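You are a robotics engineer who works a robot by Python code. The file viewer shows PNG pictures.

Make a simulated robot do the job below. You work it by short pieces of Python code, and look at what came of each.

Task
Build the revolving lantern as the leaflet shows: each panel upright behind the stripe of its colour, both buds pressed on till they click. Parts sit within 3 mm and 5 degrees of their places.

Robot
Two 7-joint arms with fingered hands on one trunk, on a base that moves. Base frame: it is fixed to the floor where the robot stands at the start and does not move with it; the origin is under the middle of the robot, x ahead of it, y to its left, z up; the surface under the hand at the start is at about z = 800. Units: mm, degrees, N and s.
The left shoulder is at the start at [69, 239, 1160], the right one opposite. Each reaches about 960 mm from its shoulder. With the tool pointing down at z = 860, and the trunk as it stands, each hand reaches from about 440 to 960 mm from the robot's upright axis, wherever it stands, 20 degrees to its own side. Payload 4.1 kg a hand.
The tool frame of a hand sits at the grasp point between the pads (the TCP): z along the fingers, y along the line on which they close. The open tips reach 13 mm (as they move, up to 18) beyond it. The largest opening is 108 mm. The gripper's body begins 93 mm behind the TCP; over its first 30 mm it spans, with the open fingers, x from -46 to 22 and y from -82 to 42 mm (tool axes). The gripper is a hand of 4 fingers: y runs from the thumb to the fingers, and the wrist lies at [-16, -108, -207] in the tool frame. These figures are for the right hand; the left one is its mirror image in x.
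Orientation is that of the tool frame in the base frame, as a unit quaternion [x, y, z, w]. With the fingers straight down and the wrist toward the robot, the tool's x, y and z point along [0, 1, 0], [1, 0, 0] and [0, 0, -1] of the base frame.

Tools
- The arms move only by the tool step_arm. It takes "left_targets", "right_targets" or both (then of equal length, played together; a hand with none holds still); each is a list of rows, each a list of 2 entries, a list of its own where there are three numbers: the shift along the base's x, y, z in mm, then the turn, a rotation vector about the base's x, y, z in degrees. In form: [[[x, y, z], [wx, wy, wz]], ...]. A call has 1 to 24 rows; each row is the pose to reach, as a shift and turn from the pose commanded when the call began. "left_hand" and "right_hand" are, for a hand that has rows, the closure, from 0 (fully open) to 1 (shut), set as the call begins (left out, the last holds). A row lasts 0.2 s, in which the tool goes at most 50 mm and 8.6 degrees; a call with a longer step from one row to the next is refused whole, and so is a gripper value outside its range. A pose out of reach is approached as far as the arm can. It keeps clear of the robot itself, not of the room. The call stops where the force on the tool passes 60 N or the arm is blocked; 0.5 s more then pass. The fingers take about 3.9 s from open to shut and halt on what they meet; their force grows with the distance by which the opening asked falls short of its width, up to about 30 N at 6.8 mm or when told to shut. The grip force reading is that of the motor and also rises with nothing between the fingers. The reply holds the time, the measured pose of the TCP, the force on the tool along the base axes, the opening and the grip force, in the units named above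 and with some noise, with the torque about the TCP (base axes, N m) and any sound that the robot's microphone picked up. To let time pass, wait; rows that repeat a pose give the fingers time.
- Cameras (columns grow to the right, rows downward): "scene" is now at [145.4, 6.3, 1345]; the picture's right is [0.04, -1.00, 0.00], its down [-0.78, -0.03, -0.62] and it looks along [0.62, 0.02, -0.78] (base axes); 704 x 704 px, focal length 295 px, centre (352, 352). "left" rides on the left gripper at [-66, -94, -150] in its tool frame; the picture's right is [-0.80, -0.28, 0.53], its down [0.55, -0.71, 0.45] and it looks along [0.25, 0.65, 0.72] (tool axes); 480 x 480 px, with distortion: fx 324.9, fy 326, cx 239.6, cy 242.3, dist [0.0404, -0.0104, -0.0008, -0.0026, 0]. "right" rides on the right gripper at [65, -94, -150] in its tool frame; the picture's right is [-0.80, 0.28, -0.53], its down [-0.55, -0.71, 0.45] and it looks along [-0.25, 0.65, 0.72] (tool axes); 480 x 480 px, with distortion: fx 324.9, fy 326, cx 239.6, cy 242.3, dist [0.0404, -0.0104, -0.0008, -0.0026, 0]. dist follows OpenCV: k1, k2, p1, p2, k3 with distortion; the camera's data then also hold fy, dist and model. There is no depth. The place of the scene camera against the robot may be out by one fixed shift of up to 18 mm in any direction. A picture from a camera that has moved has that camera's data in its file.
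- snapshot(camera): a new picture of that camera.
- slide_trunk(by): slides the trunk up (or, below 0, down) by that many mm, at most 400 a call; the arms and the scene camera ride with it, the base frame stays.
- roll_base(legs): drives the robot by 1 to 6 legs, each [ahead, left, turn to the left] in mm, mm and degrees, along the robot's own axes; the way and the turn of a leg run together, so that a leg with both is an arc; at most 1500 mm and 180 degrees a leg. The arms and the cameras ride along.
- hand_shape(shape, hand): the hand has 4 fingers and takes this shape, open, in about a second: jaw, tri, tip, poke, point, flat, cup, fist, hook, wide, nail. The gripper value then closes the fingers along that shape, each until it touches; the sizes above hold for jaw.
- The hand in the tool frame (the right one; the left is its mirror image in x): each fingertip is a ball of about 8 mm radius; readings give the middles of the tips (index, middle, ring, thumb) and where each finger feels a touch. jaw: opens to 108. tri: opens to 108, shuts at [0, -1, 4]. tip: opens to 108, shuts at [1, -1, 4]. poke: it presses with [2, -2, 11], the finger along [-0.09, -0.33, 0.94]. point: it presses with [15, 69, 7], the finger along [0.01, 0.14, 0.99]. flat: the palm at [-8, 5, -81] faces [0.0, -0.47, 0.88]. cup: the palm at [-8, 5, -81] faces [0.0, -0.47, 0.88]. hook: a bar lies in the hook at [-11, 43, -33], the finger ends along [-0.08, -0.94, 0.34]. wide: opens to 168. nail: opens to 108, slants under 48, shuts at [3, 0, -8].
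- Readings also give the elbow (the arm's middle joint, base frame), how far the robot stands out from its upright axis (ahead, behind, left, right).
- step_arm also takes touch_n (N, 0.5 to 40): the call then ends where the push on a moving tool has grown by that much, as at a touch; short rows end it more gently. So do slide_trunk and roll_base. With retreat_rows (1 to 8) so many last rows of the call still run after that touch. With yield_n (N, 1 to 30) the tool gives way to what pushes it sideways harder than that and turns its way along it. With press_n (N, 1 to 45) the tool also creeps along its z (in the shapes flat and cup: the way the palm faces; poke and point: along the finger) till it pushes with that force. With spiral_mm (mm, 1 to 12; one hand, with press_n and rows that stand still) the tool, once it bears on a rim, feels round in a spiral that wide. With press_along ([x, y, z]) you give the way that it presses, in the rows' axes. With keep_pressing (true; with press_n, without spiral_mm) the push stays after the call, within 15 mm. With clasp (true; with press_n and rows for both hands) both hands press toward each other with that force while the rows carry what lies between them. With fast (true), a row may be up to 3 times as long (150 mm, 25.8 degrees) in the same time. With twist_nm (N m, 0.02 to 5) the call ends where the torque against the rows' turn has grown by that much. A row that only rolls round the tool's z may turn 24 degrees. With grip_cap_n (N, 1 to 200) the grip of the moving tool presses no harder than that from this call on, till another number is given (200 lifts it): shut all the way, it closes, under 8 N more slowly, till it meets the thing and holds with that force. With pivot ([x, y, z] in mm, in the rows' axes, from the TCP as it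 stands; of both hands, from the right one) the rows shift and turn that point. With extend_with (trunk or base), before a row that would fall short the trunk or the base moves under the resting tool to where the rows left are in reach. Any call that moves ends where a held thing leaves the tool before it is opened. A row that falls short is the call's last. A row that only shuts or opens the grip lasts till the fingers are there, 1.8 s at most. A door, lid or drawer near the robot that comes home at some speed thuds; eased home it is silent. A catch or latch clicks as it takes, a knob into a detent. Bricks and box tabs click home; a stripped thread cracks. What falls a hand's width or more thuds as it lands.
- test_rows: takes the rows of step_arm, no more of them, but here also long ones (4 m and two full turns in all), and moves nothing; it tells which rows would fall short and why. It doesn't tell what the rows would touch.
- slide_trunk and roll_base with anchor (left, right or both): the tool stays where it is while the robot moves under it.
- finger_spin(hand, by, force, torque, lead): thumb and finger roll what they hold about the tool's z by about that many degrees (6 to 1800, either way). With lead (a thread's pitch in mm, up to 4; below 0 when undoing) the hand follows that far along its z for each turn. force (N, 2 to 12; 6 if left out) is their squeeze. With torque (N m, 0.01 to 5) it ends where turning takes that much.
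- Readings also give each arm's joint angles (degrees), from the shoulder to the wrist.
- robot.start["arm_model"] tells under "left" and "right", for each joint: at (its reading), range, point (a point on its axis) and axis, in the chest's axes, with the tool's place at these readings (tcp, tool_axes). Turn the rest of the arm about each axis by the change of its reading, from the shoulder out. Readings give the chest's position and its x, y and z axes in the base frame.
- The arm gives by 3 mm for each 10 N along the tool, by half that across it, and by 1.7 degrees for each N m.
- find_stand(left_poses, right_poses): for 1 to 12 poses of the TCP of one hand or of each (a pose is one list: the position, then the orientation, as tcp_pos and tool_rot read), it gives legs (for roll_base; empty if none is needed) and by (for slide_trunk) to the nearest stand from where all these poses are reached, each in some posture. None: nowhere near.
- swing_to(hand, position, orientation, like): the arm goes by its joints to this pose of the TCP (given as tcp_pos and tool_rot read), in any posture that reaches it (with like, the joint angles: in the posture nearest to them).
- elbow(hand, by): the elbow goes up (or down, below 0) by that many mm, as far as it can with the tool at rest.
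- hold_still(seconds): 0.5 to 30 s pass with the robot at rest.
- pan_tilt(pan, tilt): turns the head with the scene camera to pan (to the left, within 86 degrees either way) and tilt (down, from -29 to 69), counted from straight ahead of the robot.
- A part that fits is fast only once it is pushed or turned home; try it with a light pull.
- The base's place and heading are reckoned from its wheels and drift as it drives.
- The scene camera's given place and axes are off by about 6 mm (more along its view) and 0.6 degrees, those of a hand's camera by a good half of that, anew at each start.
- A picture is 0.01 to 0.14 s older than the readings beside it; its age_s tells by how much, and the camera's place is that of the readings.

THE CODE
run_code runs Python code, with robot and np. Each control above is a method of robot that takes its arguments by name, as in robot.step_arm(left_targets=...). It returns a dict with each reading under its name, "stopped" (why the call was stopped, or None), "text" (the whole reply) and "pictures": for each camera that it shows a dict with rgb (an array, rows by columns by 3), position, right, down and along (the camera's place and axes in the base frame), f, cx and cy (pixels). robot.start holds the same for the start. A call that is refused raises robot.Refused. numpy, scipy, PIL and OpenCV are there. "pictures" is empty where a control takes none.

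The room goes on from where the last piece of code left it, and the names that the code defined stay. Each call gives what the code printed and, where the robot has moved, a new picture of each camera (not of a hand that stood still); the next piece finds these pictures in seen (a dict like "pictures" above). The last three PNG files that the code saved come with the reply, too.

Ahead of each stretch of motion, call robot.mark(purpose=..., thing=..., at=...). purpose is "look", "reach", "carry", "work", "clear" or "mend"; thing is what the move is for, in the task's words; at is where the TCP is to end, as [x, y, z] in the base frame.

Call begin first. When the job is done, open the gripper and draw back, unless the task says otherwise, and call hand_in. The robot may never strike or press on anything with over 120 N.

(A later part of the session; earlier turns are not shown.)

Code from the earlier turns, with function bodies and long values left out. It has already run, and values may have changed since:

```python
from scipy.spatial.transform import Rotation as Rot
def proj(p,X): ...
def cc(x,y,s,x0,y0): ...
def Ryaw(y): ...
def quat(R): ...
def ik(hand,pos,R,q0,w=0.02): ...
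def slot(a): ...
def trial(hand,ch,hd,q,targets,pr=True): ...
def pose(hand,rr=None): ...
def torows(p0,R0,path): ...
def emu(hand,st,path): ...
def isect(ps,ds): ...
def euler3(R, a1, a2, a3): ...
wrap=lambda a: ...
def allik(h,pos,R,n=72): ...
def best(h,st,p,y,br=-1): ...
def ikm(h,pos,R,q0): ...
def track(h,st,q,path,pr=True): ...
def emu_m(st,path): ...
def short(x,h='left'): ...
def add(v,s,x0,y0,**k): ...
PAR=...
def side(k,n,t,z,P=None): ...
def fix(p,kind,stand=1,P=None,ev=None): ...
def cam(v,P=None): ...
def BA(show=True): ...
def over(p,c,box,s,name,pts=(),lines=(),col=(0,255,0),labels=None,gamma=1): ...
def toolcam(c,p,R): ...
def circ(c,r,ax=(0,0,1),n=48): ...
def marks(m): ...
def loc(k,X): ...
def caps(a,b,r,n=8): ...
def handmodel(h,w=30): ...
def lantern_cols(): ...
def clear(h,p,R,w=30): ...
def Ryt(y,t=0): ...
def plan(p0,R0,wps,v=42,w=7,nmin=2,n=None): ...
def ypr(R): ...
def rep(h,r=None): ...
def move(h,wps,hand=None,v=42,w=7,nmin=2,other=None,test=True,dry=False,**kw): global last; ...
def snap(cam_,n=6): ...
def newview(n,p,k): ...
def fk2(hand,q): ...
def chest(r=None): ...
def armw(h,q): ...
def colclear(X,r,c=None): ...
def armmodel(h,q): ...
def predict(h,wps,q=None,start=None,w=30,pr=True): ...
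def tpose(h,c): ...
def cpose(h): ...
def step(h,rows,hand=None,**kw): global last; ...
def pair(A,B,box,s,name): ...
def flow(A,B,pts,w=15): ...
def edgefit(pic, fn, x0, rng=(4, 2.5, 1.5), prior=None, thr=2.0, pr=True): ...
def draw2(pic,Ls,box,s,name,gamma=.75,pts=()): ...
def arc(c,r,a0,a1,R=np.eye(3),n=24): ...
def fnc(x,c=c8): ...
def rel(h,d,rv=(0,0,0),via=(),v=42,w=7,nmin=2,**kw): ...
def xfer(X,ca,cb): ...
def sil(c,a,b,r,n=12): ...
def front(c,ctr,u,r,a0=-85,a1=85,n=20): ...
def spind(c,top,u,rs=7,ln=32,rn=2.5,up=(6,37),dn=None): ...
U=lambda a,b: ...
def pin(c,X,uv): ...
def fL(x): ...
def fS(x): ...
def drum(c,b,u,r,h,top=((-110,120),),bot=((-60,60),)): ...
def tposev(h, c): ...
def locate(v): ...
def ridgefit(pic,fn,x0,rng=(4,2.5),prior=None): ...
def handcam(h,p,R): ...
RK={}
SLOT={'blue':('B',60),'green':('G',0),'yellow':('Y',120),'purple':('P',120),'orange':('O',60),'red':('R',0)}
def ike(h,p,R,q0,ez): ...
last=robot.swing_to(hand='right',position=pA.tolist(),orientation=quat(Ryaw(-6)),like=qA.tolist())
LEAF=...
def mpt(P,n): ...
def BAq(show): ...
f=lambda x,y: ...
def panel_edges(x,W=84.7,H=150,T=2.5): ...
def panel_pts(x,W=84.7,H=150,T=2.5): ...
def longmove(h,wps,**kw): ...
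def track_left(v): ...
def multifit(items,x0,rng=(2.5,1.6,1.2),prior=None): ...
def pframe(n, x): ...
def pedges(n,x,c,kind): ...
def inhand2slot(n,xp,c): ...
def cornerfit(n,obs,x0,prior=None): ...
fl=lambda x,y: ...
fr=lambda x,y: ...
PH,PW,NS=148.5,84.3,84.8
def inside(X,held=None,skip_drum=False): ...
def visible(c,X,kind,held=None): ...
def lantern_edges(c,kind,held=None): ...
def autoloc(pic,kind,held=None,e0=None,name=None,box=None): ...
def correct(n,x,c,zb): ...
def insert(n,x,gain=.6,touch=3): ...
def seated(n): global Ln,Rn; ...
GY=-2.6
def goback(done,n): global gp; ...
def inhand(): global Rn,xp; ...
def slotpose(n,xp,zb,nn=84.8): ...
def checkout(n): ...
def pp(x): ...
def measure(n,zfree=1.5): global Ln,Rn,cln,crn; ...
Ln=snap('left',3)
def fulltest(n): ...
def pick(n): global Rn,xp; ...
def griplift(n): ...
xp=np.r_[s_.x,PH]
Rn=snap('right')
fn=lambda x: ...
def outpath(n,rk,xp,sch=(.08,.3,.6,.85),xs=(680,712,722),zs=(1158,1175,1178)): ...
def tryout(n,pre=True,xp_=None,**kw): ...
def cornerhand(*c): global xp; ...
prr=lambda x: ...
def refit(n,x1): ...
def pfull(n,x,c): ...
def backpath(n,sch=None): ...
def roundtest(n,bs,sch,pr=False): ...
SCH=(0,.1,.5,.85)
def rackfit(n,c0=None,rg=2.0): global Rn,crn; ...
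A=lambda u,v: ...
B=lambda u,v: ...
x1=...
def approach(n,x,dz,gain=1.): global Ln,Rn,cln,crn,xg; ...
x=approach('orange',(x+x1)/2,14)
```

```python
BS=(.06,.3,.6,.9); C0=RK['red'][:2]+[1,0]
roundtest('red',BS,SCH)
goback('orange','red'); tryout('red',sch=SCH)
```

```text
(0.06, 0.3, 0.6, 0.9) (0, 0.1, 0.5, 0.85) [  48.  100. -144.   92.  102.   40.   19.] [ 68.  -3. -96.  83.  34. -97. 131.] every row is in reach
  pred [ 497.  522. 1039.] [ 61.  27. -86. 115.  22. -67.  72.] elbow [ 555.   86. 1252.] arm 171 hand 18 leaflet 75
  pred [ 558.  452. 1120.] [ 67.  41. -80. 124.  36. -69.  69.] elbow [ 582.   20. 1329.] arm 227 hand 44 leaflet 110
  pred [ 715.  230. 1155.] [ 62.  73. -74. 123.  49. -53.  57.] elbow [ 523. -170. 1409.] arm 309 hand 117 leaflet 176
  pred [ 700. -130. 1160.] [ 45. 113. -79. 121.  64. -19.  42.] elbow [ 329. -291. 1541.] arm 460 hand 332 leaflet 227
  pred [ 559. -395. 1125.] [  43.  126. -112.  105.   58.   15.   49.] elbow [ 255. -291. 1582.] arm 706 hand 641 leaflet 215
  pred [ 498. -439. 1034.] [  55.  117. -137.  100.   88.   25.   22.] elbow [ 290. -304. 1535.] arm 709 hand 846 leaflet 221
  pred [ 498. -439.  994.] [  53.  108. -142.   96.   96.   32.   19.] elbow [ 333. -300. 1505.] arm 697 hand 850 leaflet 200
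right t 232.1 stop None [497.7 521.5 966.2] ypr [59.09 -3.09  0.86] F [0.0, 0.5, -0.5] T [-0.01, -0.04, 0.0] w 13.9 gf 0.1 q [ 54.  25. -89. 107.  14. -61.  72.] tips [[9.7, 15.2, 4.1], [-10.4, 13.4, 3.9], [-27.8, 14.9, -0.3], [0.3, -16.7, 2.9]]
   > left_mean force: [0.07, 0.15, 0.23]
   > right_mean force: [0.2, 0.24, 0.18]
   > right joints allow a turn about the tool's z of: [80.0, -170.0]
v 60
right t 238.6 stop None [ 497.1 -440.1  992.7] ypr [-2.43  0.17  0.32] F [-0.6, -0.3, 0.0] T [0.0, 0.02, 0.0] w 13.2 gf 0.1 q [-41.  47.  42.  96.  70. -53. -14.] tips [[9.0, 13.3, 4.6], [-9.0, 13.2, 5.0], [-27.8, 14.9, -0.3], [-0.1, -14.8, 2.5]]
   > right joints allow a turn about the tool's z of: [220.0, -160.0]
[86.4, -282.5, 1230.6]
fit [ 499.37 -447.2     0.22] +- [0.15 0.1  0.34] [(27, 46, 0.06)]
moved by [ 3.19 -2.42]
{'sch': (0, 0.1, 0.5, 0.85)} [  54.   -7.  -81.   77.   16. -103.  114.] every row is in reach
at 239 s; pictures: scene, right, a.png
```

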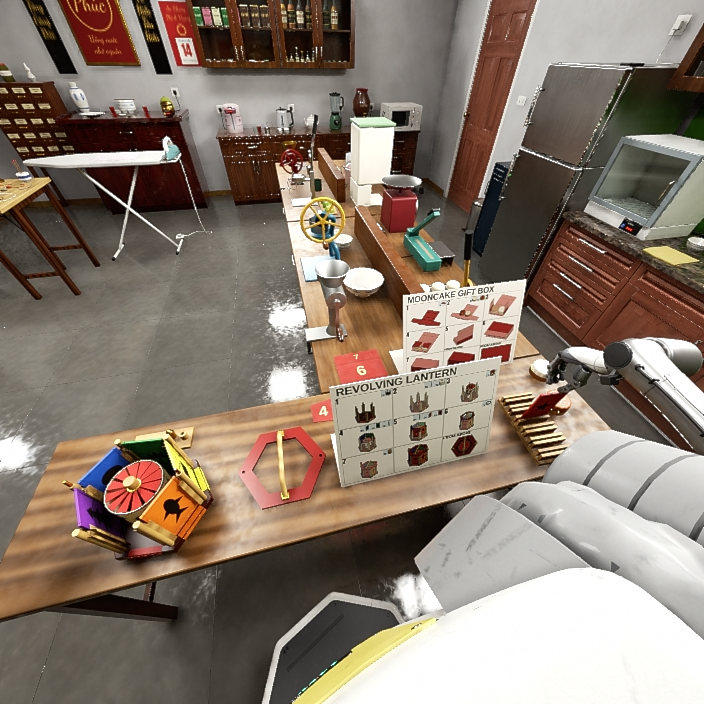

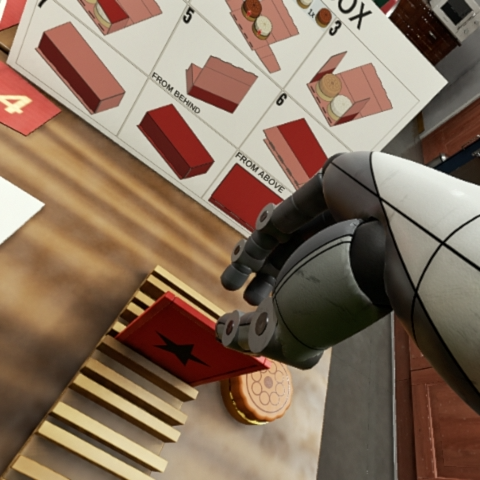

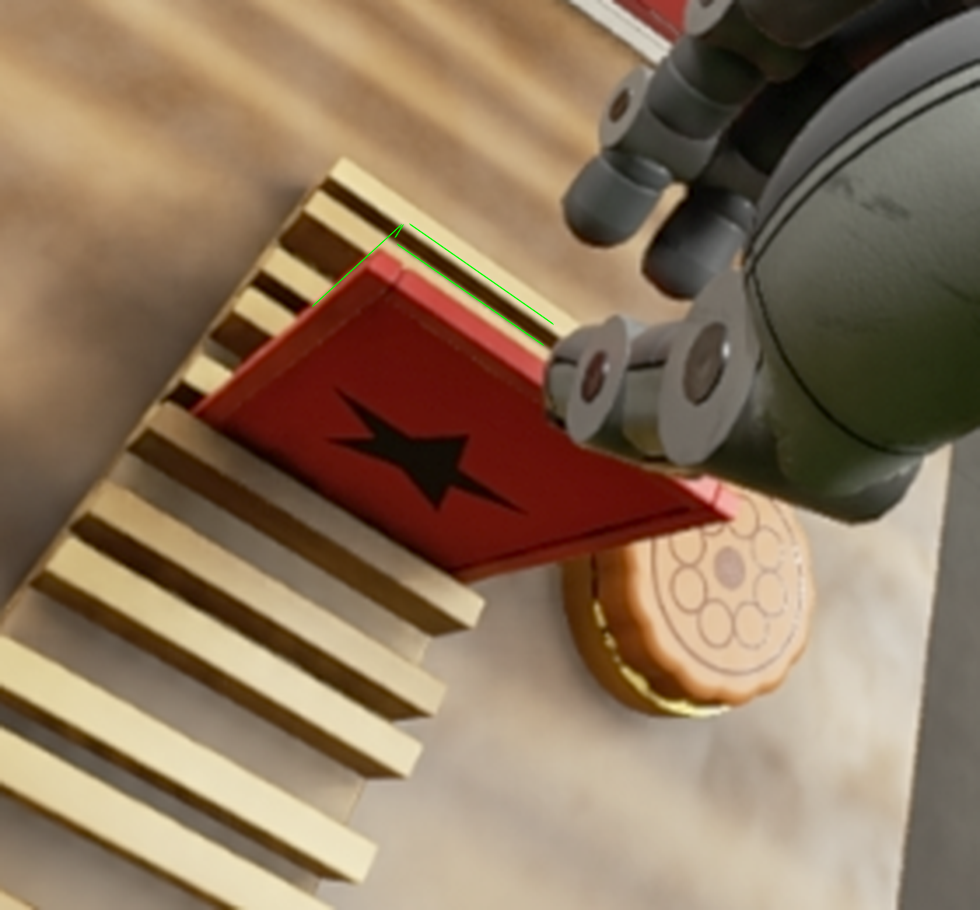

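```python
C0=np.array([491.5,-444]); gp=rackfit('red'); C0=gp[:2]+[.6,0]
# lean from the side edges
def fnr(x):
    Rp=Ryaw(PAR['pan'][2])@Rot.from_rotvec(np.radians(x[3:6])).as_matrix(); b=x[:3]; w=PW/2
    return [proj(crn,np.linspace(a,b_,m)@Rp.T+b) for a,b_,m in[([w-1,2.4,0],[w-34,2.4,0],14),([w-1,-2.4,0],[w-34,-2.4,0],14),([w,2.4,2],[w,2.4,120],24),([-w,-2.4,2],[-w,-2.4,110],24),([-w,1.5,0],[-w,-1.5,0],4)]]
xr=multifit([(Rn,fnr)],np.r_[gp,-2,0,0],rng=(3,2,1.4),prior=lambda x:[(x[2]-963.5)/1.5])
draw2(Rn,fnr(xr),(60,220,340,480),3.5,'b.png')
```

```text
fit [ 492.45 -444.7     0.06] +- [0.15 0.09 0.32] [(43, 46, 0.3)]
moved by [-3.72  0.07]
fit [ 492.25 -444.86  963.51   -2.68   -0.31    0.26] +- [0.18 0.18 0.42 0.17 0.13 0.18] [(77, 80, 0.3)]
at 239 s; pictures: a.png, b.png
```

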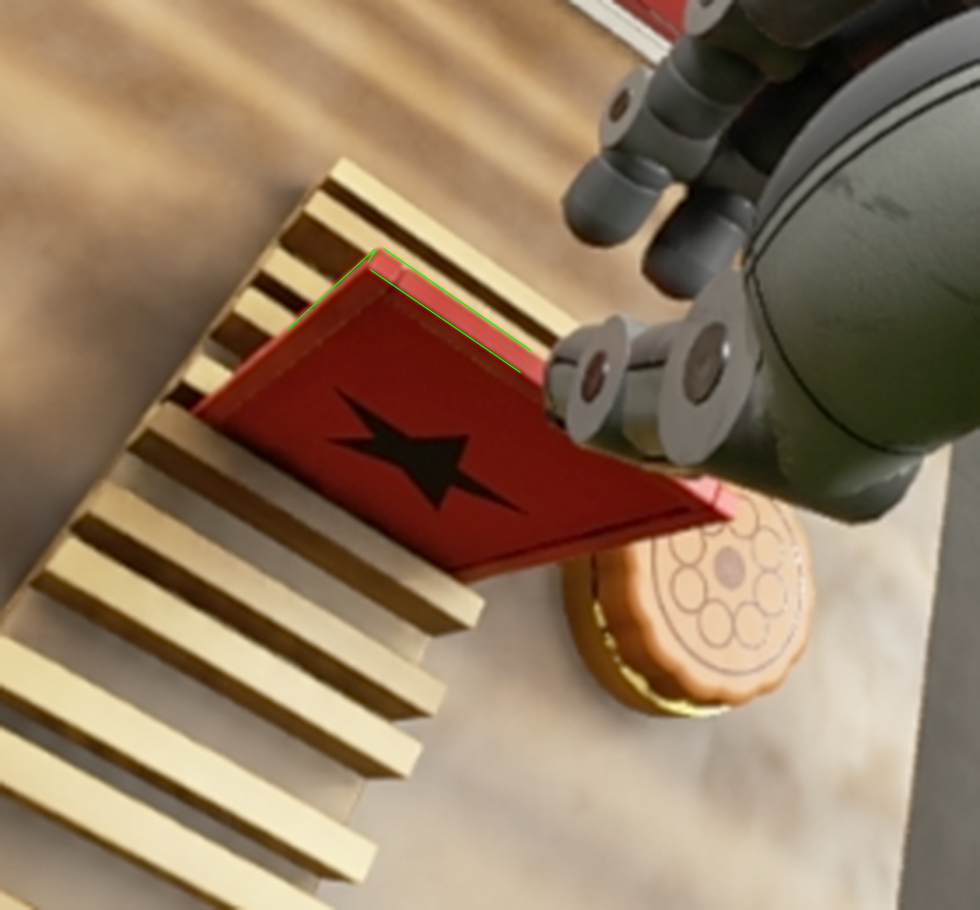

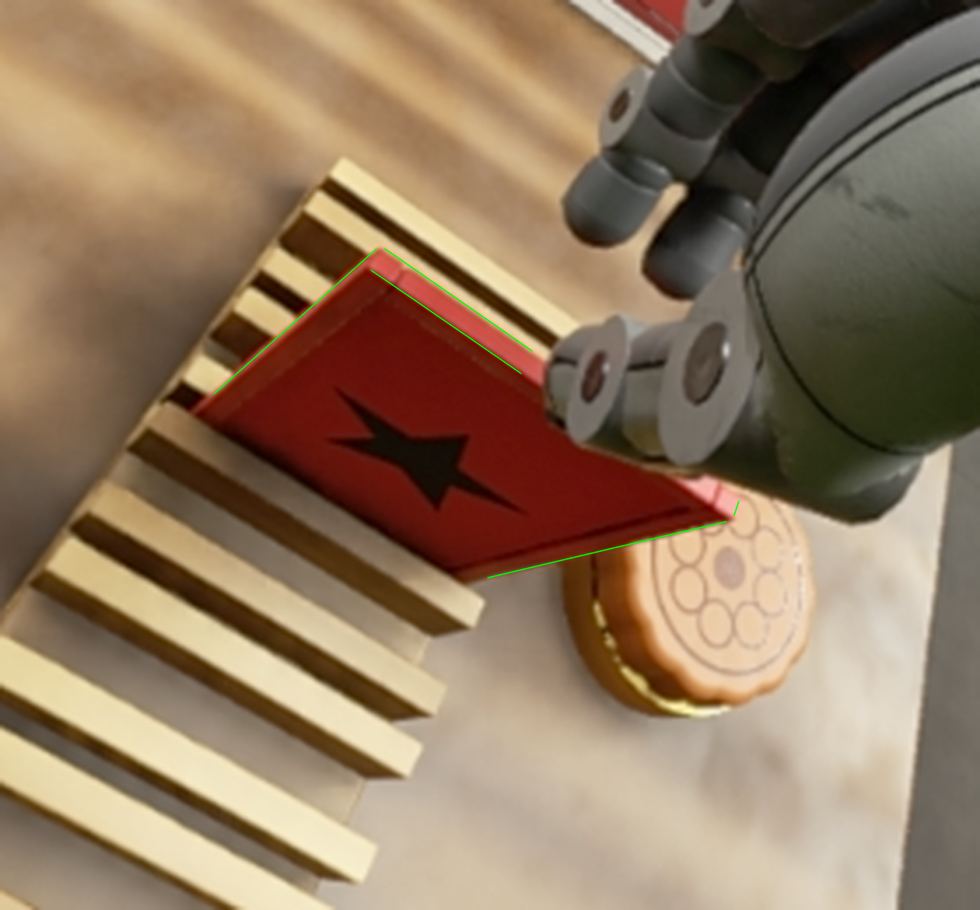

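```python
n='red'
p,R=tposev('right',crn); Rg=Ryaw(GY); d=gp+Rg@[4,0,7.0]-p; rv=np.degrees(Rot.from_matrix(Rg@R.T).as_rotvec())*.6; print(d,rv)
rel('right',d,rv,via=[([d[0],d[1],-11],rv)],v=13,touch_n=3); assert last['stopped'] is None and 'right_touch' not in last
g=rackfit(n); p,R=tposev('right',crn); l=R.T@(g-p); print('top edge in tool',l); assert abs(l[1])<3 and abs(l[0]+4)<4
step('right',[[0,0,0]],hand=1.0,grip_cap_n=15)
assert 'right_touch' in last
robot.mark(purpose="carry",thing=n+" panel",at=side(SLOT[n][0],NS,0,969).round().tolist())
step('right',[[a,0,z] for a,z in ((3,3),(5,8),(5,15),(5,24),(5,38),(5,60),(5,92),(5,125),(5,150),(5,162))])
inhand()
```

```text
[ -4.94  -1.73 -36.18] [-0.13  0.   -0.05]
right t 240.6 stop None [ 492.5 -441.6  957.2] ypr [-2.43  0.17  0.32] F [-0.3, 0.8, 0.2] T [-0.02, -0.01, -0.03] w 13.2 gf 0.0 q [-39.  45.  39.  92.  70. -50. -18.] tips [[9.0, 13.3, 4.6], [-9.0, 13.2, 5.0], [-27.8, 14.9, -0.3], [-0.1, -14.8, 2.5]]
   > right joints allow a turn about the tool's z of: [220.0, -150.0]
fit [ 492.8  -443.53    0.47] +- [0.12 0.08 0.28] [(42, 46, 0.21)]
moved by [-3.38  1.24]
top edge in tool [-3.7  -0.47 -7.48]
right t 242.1 stop None [ 492.2 -441.   956. ] ypr [-2.27  0.09  0.24] F [0.2, -0.1, 0.5] T [0.0, 0.04, 0.05] w 2.8 gf 15.0 q [-39.  45.  39.  92.  70. -50. -18.] tips [[9.3, 7.6, 3.5], [-9.9, 7.0, 3.8], [-28.7, 5.4, 2.0], [0.6, -8.8, 3.1]]
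   > left_mean force: [0.22, -0.12, -0.12]
   > right_mean force: [0.11, 0.12, 0.17]
   > right_touch: [[9.0, 3.3, 4.0], [-9.3, 0.5, 3.7], [-27.7, -0.3, 1.0], [1.5, -3.2, 2.9]]
   > right joints allow a turn about the tool's z of: [220.0, -150.0]
right t 244.6 stop None [ 497.4 -440.2 1118.7] ypr [-2.75  0.17  0.16] F [0.3, 0.1, 0.7] T [-0.02, 0.01, 0.03] w 1.0 gf 15.0 q [-49.  53.  55. 104.  76. -62.  -7.] tips [[9.3, 7.6, 3.5], [-9.9, 7.0, 3.8], [-26.7, 3.5, 0.8], [0.6, -8.8, 3.1]]
   > right_touch: [[9.7, 3.0, 3.9], [-8.6, 0.9, 4.3], [-27.2, -0.6, -0.2], [1.0, -3.0, 3.7]]
   > right joints allow a turn about the tool's z of: [160.0, -170.0]
fit [-4.69  1.12 -6.69  1.23 -1.38  7.1 ] +- [0.1  0.17 0.29 0.04 0.06 0.12] [(87, 90, 0.1)]
at 245 s; pictures: scene, right, a.png, b.png
```

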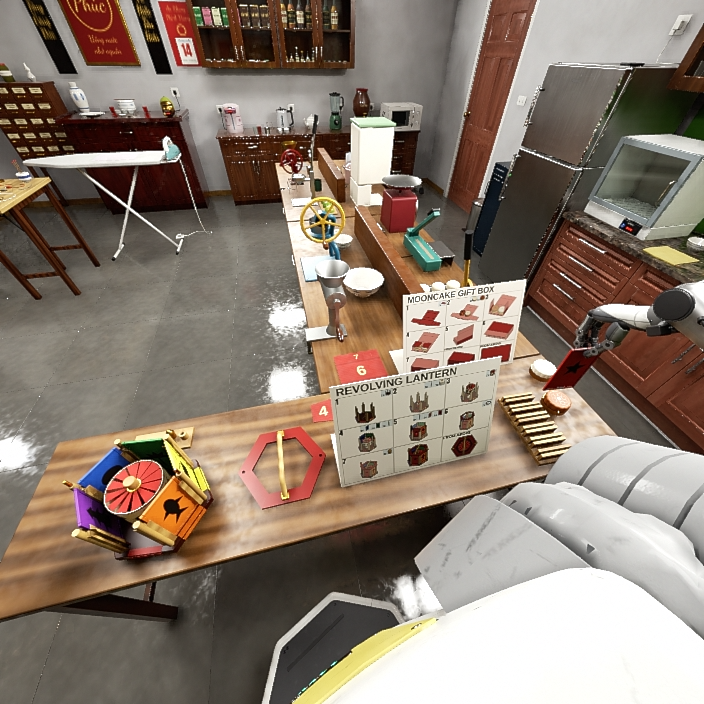

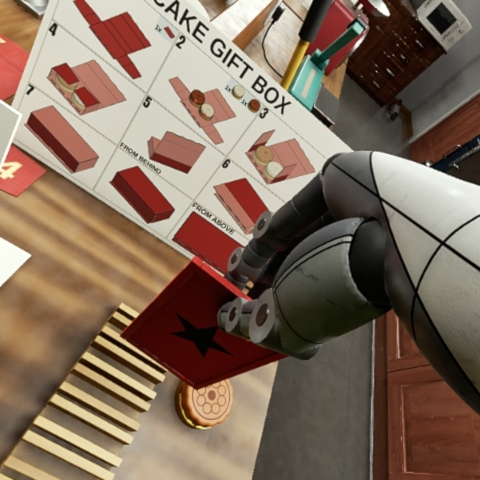

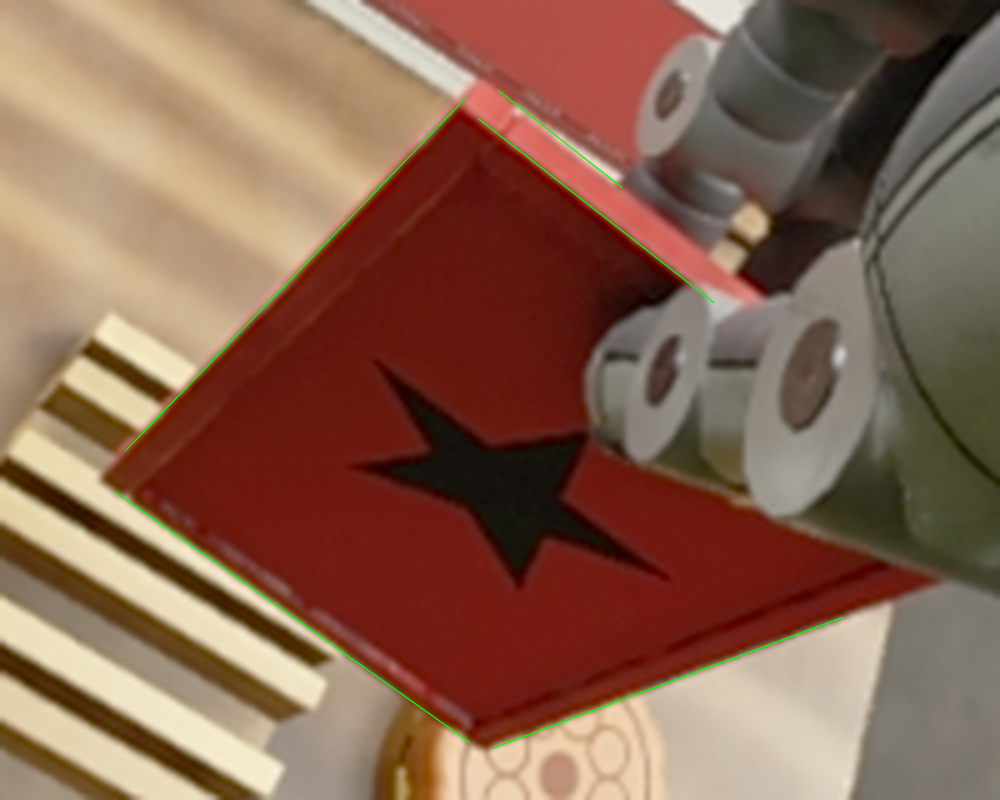

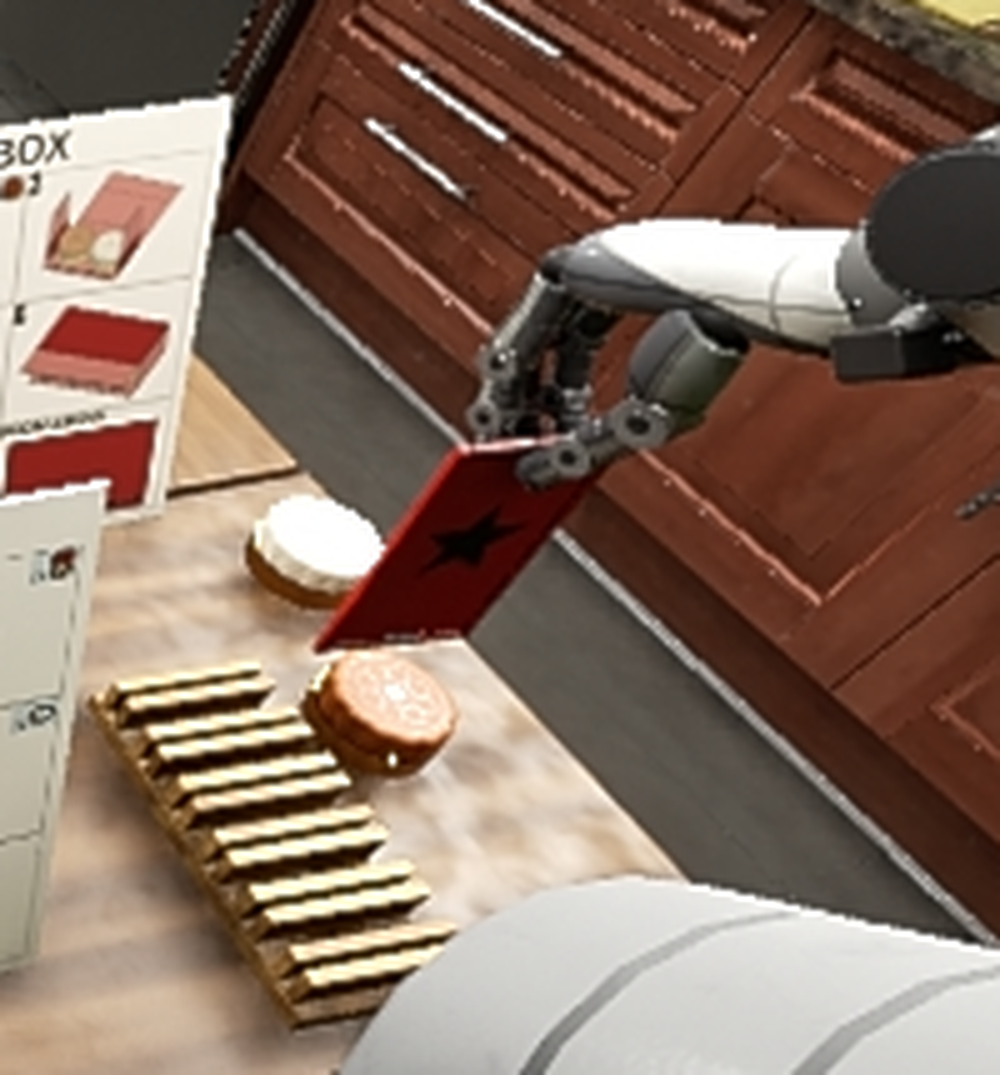

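```python
cornerhand((478,80),(104,480),(487,749))
P_=outpath('red',RK['red'],xp,sch=SCH); Pf=P_+[(P_[-1][0]-[0,0,160],P_[-1][1])]
q=predict('right',Pf,w=10); t=robot.test_rows(right_targets=torows(*pose('right'),Pf))['text']; print(t)
print(LEAF.shape if hasattr(LEAF,'shape') else LEAF)
```

```text
[ -4.61   0.06  -7.39   0.64  -1.48   6.97 148.5 ] [ 0.82  0.74 -0.07 -0.07  0.05  0.02  1.89  0.16  0.11  0.21 -0.49  0.16]
  pred [ 634. -385. 1158.] [-36.  67.  43. 101.  70. -63.   9.] elbow [ 191. -333. 1312.] arm 704 hand 833 leaflet 246
  pred [ 712. -150. 1175.] [-13.  76.  12. 120.  52. -71.  49.] elbow [ 303. -316. 1323.] arm 685 hand 635 leaflet 237
  pred [ 722.  150. 1178.] [  36.   56.  -33.  126.   34. -101.   75.] elbow [ 492. -152. 1254.] arm 467 hand 399 leaflet 127
  pred [ 608.  416. 1182.] [  56.   21.  -55.  117.   25. -124.   95.] elbow [ 538.  107. 1229.] arm 322 hand 189 leaflet 88
  pred [ 470.  603. 1167.] [  65.   -7.  -64.   94.   22. -125.  108.] elbow [ 457.  286. 1245.] arm 248 hand 163 leaflet 93
  pred [ 470.  603. 1125.] [  62.   -6.  -68.   92.   21. -120.  109.] elbow [ 453.  276. 1226.] arm 230 hand 136 leaflet 173
  pred [470. 603. 965.] [  53.   -7.  -82.   78.   15. -102.  115.] elbow [ 424.  253. 1173.] arm 170 hand 4 leaflet 152
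every row is in reach
right fingertips at the last pose, as now bent (base frame): [[479.0, 611.0, 962.0], [477.0, 592.0, 961.0], [473.0, 575.0, 965.0], [461.0, 604.0, 962.0]]
(192, 4)
at 245 s; pictures: scene, a.png
```

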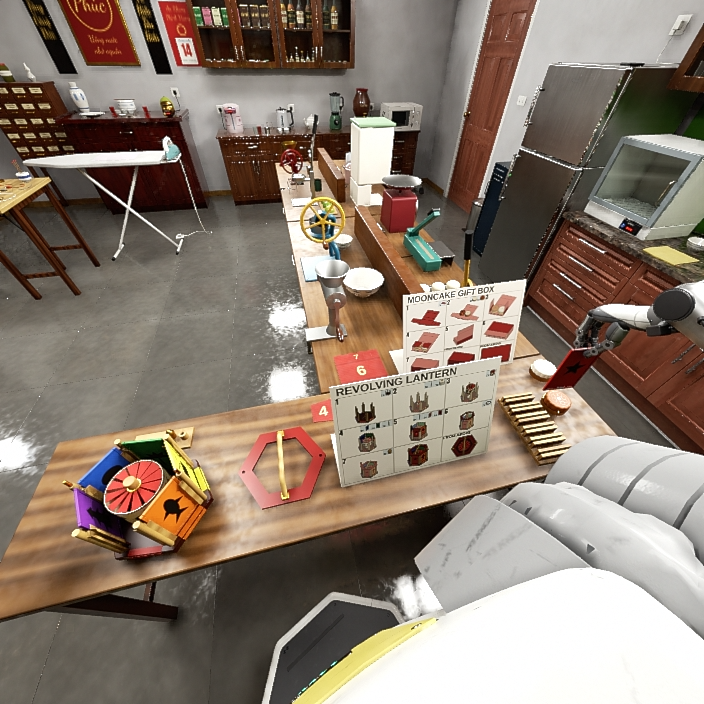

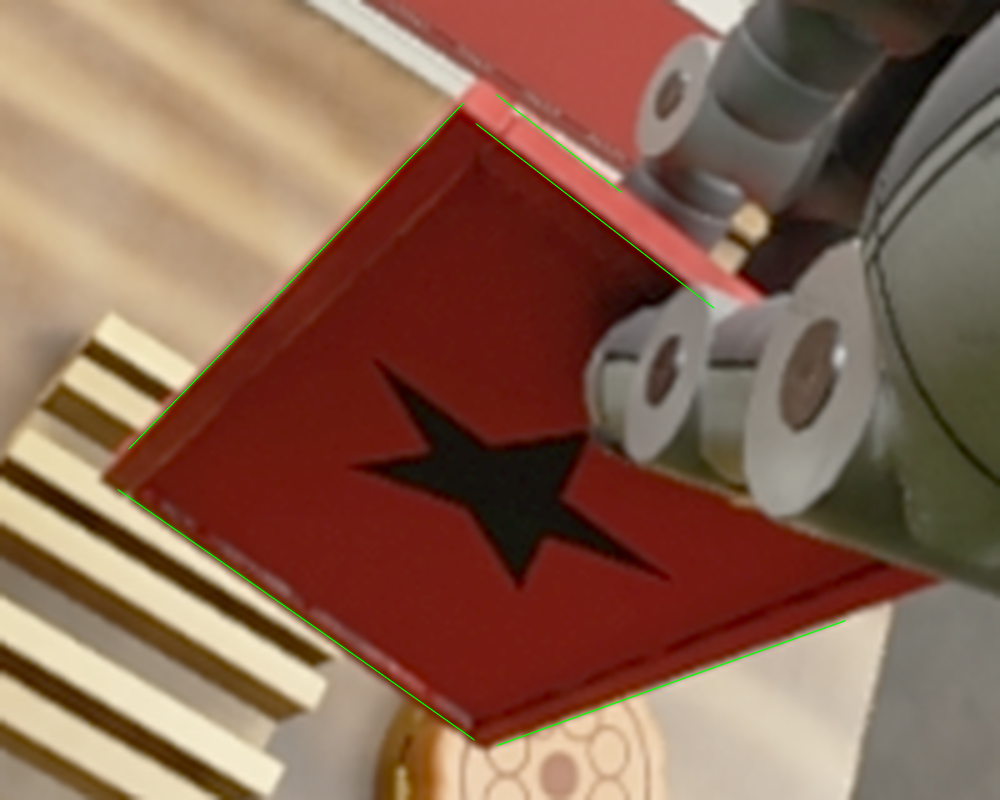

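```python
P_[-1]=(P_[-1][0]+[0,0,2],P_[-1][1])
longmove('right',P_)
print(last['right_joint angles'],last['right_elbow'],last['chest position'])
x,xh=measure('red')
```

```text
v 58
right t 250.7 stop None [ 470.6  602.7 1127.7] ypr [-2.12 -0.87  1.39] F [-0.6, -0.5, 0.0] T [-0.02, -0.02, 0.01] w 1.0 gf 15.2 q [ 95.   5. -94. 102.  61. -97. 141.] tips [[9.3, 7.6, 3.5], [-9.9, 7.0, 3.8], [-26.7, 3.5, 0.8], [0.6, -8.8, 3.1]]
   > right_touch: [[9.9, 3.5, 3.8], [-9.5, 0.2, 3.5], [-26.2, -2.3, 0.1], [0.0, -2.7, 3.5]]
   > right joints allow a turn about the tool's z of: [50.0, -130.0]
[95.3, 5.1, -94.0, 101.6, 60.9, -96.6, 141.3] [515.2, 290.0, 1434.2] [48.4, 251.4, 1411.1]
fit [-2.25 -0.26  0.13 -0.06  0.09  0.03] +- [0.3  0.29 0.21 0.04 0.05 0.03] [(143, 158, 0.19)]
fit [-0.28  0.02  0.38  0.06 -0.03  0.09] +- [0.22 0.24 0.17 0.03 0.03 0.02] [(207, 220, 0.12)]
guess [ 84.46  -0.46 984.5   -0.28  -0.16  -0.34 148.5   84.3 ]
slide -3.0
fit [ 85.77  -1.72 985.69   0.06   0.23  -0.4  148.52  84.19] +- [0.05 0.16 0.18 0.06 0.1  0.08 0.1  0.13] [(68, 74, 0.15), (44, 66, 0.09)]
in hand [ -4.26  -0.3   -8.6    0.95  -1.08   6.92 148.52]
at 251 s; pictures: scene, right, a.png, b.png
```

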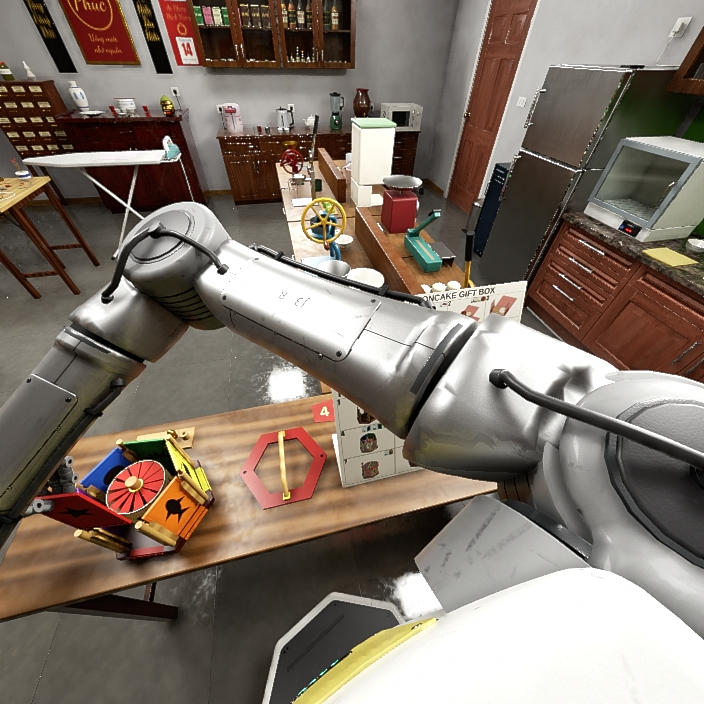

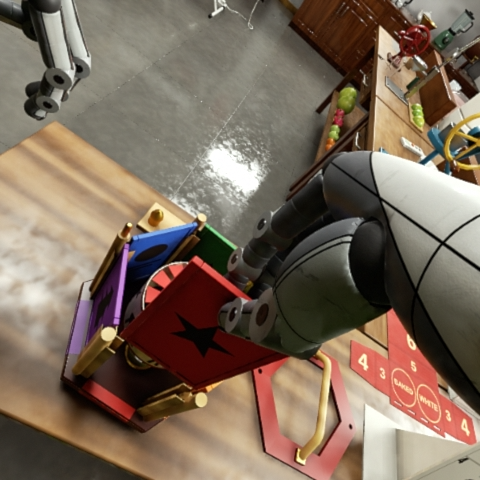

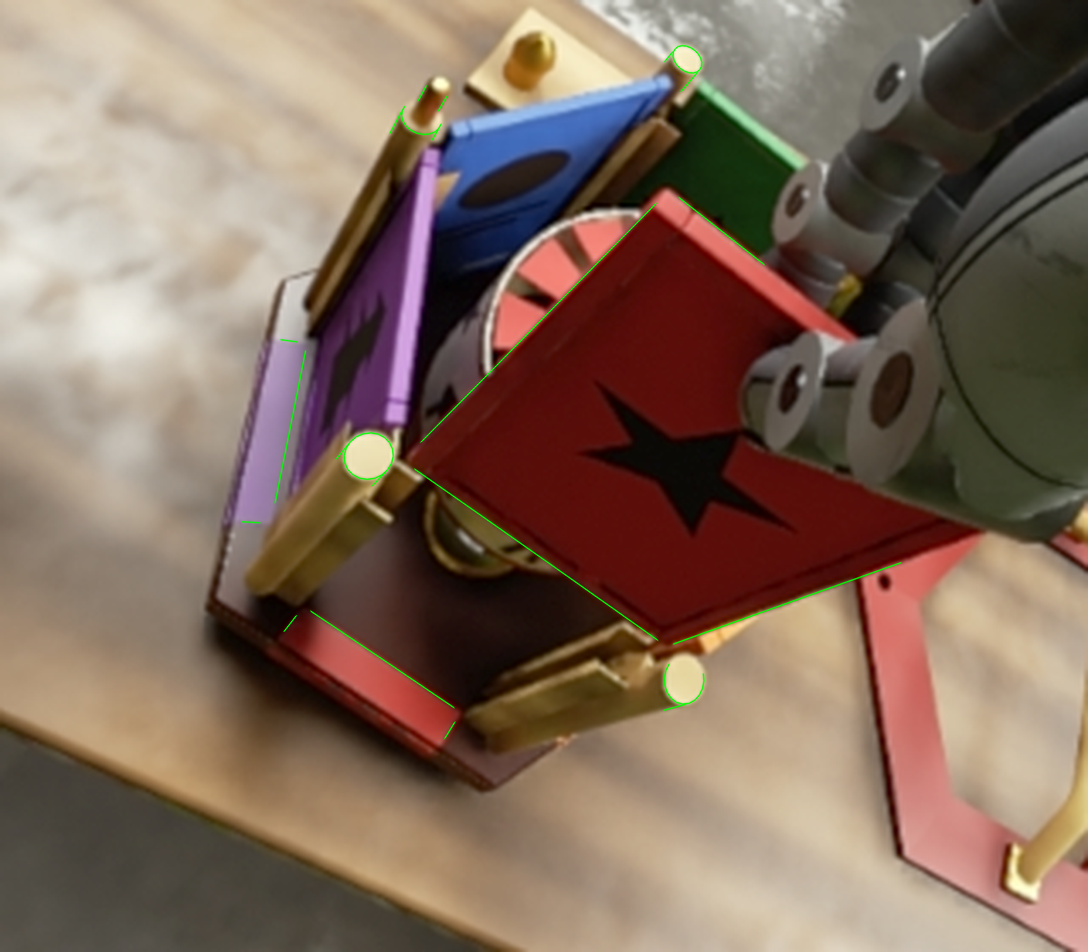

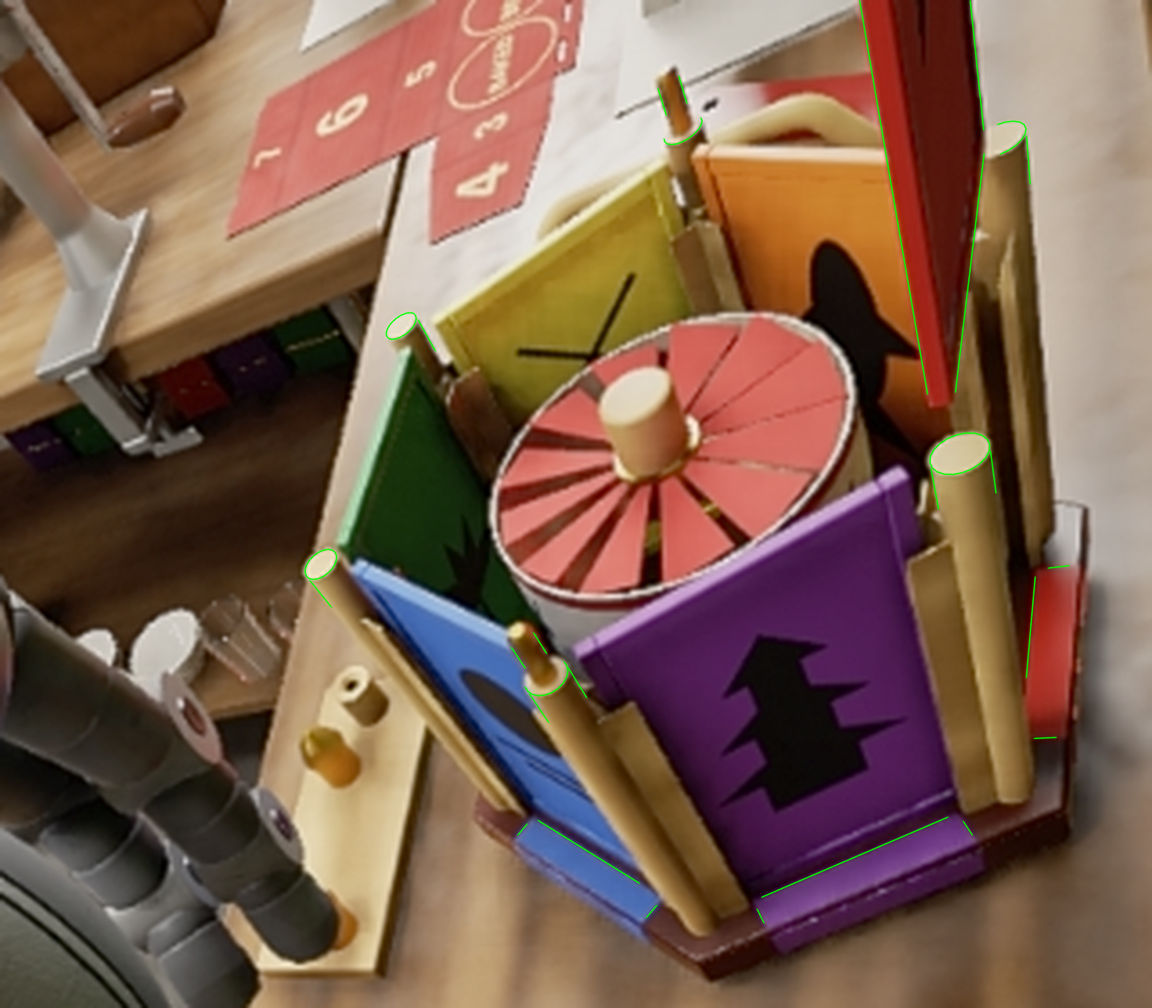

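```python
A=lambda u,v:cc(u,v,3.4,0,200); B=lambda u,v:cc(u,v,3.6,160,0)
x1=cornerfit('red',[(crn,(1,1,1),A(667,187)),(crn,(1,-1,0),A(410,463)),(crn,(-1,-1,0),A(667,646)),(cln,(1,1,0),B(931,407)),(cln,(1,-1,0),B(952,404))],x,prr)
b,Rp=pframe('red',x); draw2(Ln,[proj(cln,np.array([b+Rp@[PW/2,s*2.4,z] for s,z in((1,-10),(1,0),(-1,0),(-1,-10))])),proj(cln,np.array([b+Rp@[xx,-2.4,z] for xx,z in((-PW/2,-10),(-PW/2,0),(-PW/2+20,0))]))],(390,20,460,130),9,'a.png')
Rred=Rn; crred=crn
```

```text
corners [ 85.41  -1.   985.26   0.2   -0.21  -0.3  148.5   84.3 ] [ 0.1  0.  -0.8  0.   0.7  0.3 -0.7  0.3  0.2 -0.2 -0.  -0. ]
at 251 s; pictures: a.png
```

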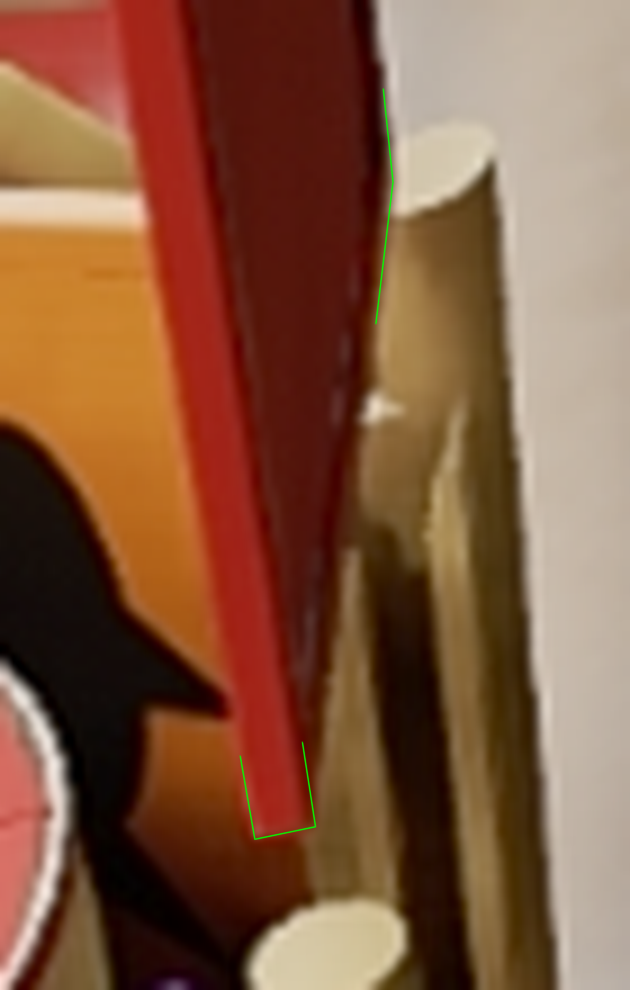

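```python
insert('red',(x+x1)/2,gain=.4); seated('red')
```

```text
[ 0.44 -1.44 -0.  ] [-0.01 -0.05 -0.14] [ 0.27 -1.4  -0.  ]
  pred [471. 603. 969.] [  83.   -3. -108.   86.   50.  -86.  143.] elbow [ 486.  309. 1330.] arm 173 hand 7 leaflet 249
right t 258.8 stop stopped in row 24 (right hand): the force on the tool changed by as much as was asked; the commanded pose now lies on the row's line, as far along as the tool got [471.5 600.5 968.6] ypr [-2.52 -0.86  1.4 ] F [0.1, 0.5, 1.5] T [0.03, 0.03, -0.03] w 1.3 gf 14.9 q [  75.   -2. -101.   87.   42.  -93.  137.] tips [[9.3, 7.6, 3.5], [-8.9, 7.6, 3.7], [-27.7, 4.0, 0.2], [0.6, -8.8, 3.1]]
   > right_touch: [[9.2, 2.9, 3.8], [-9.2, 0.8, 3.9], [-27.1, -0.9, 0.3], [-0.6, -3.1, 2.8]]
   > right joints allow a turn about the tool's z of: [40.0, -180.0]
   > stopped in row 24 (right hand): the force on the tool changed by as much as was asked; the commanded pose now lies on the row's line, as far along as the tool got
went 159.10000000000002 of 158.34415075344737
fit [-1.72 -0.53  0.69  0.01  0.07 -0.03] +- [0.17 0.17 0.14 0.04 0.04 0.03] [(129, 133, 0.22)]
fit [-0.07 -0.1   0.32  0.05 -0.05  0.1 ] +- [0.25 0.25 0.17 0.03 0.04 0.03] [(208, 227, 0.15)]
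at 259 s; pictures: scene, right, a.png, b.png
```

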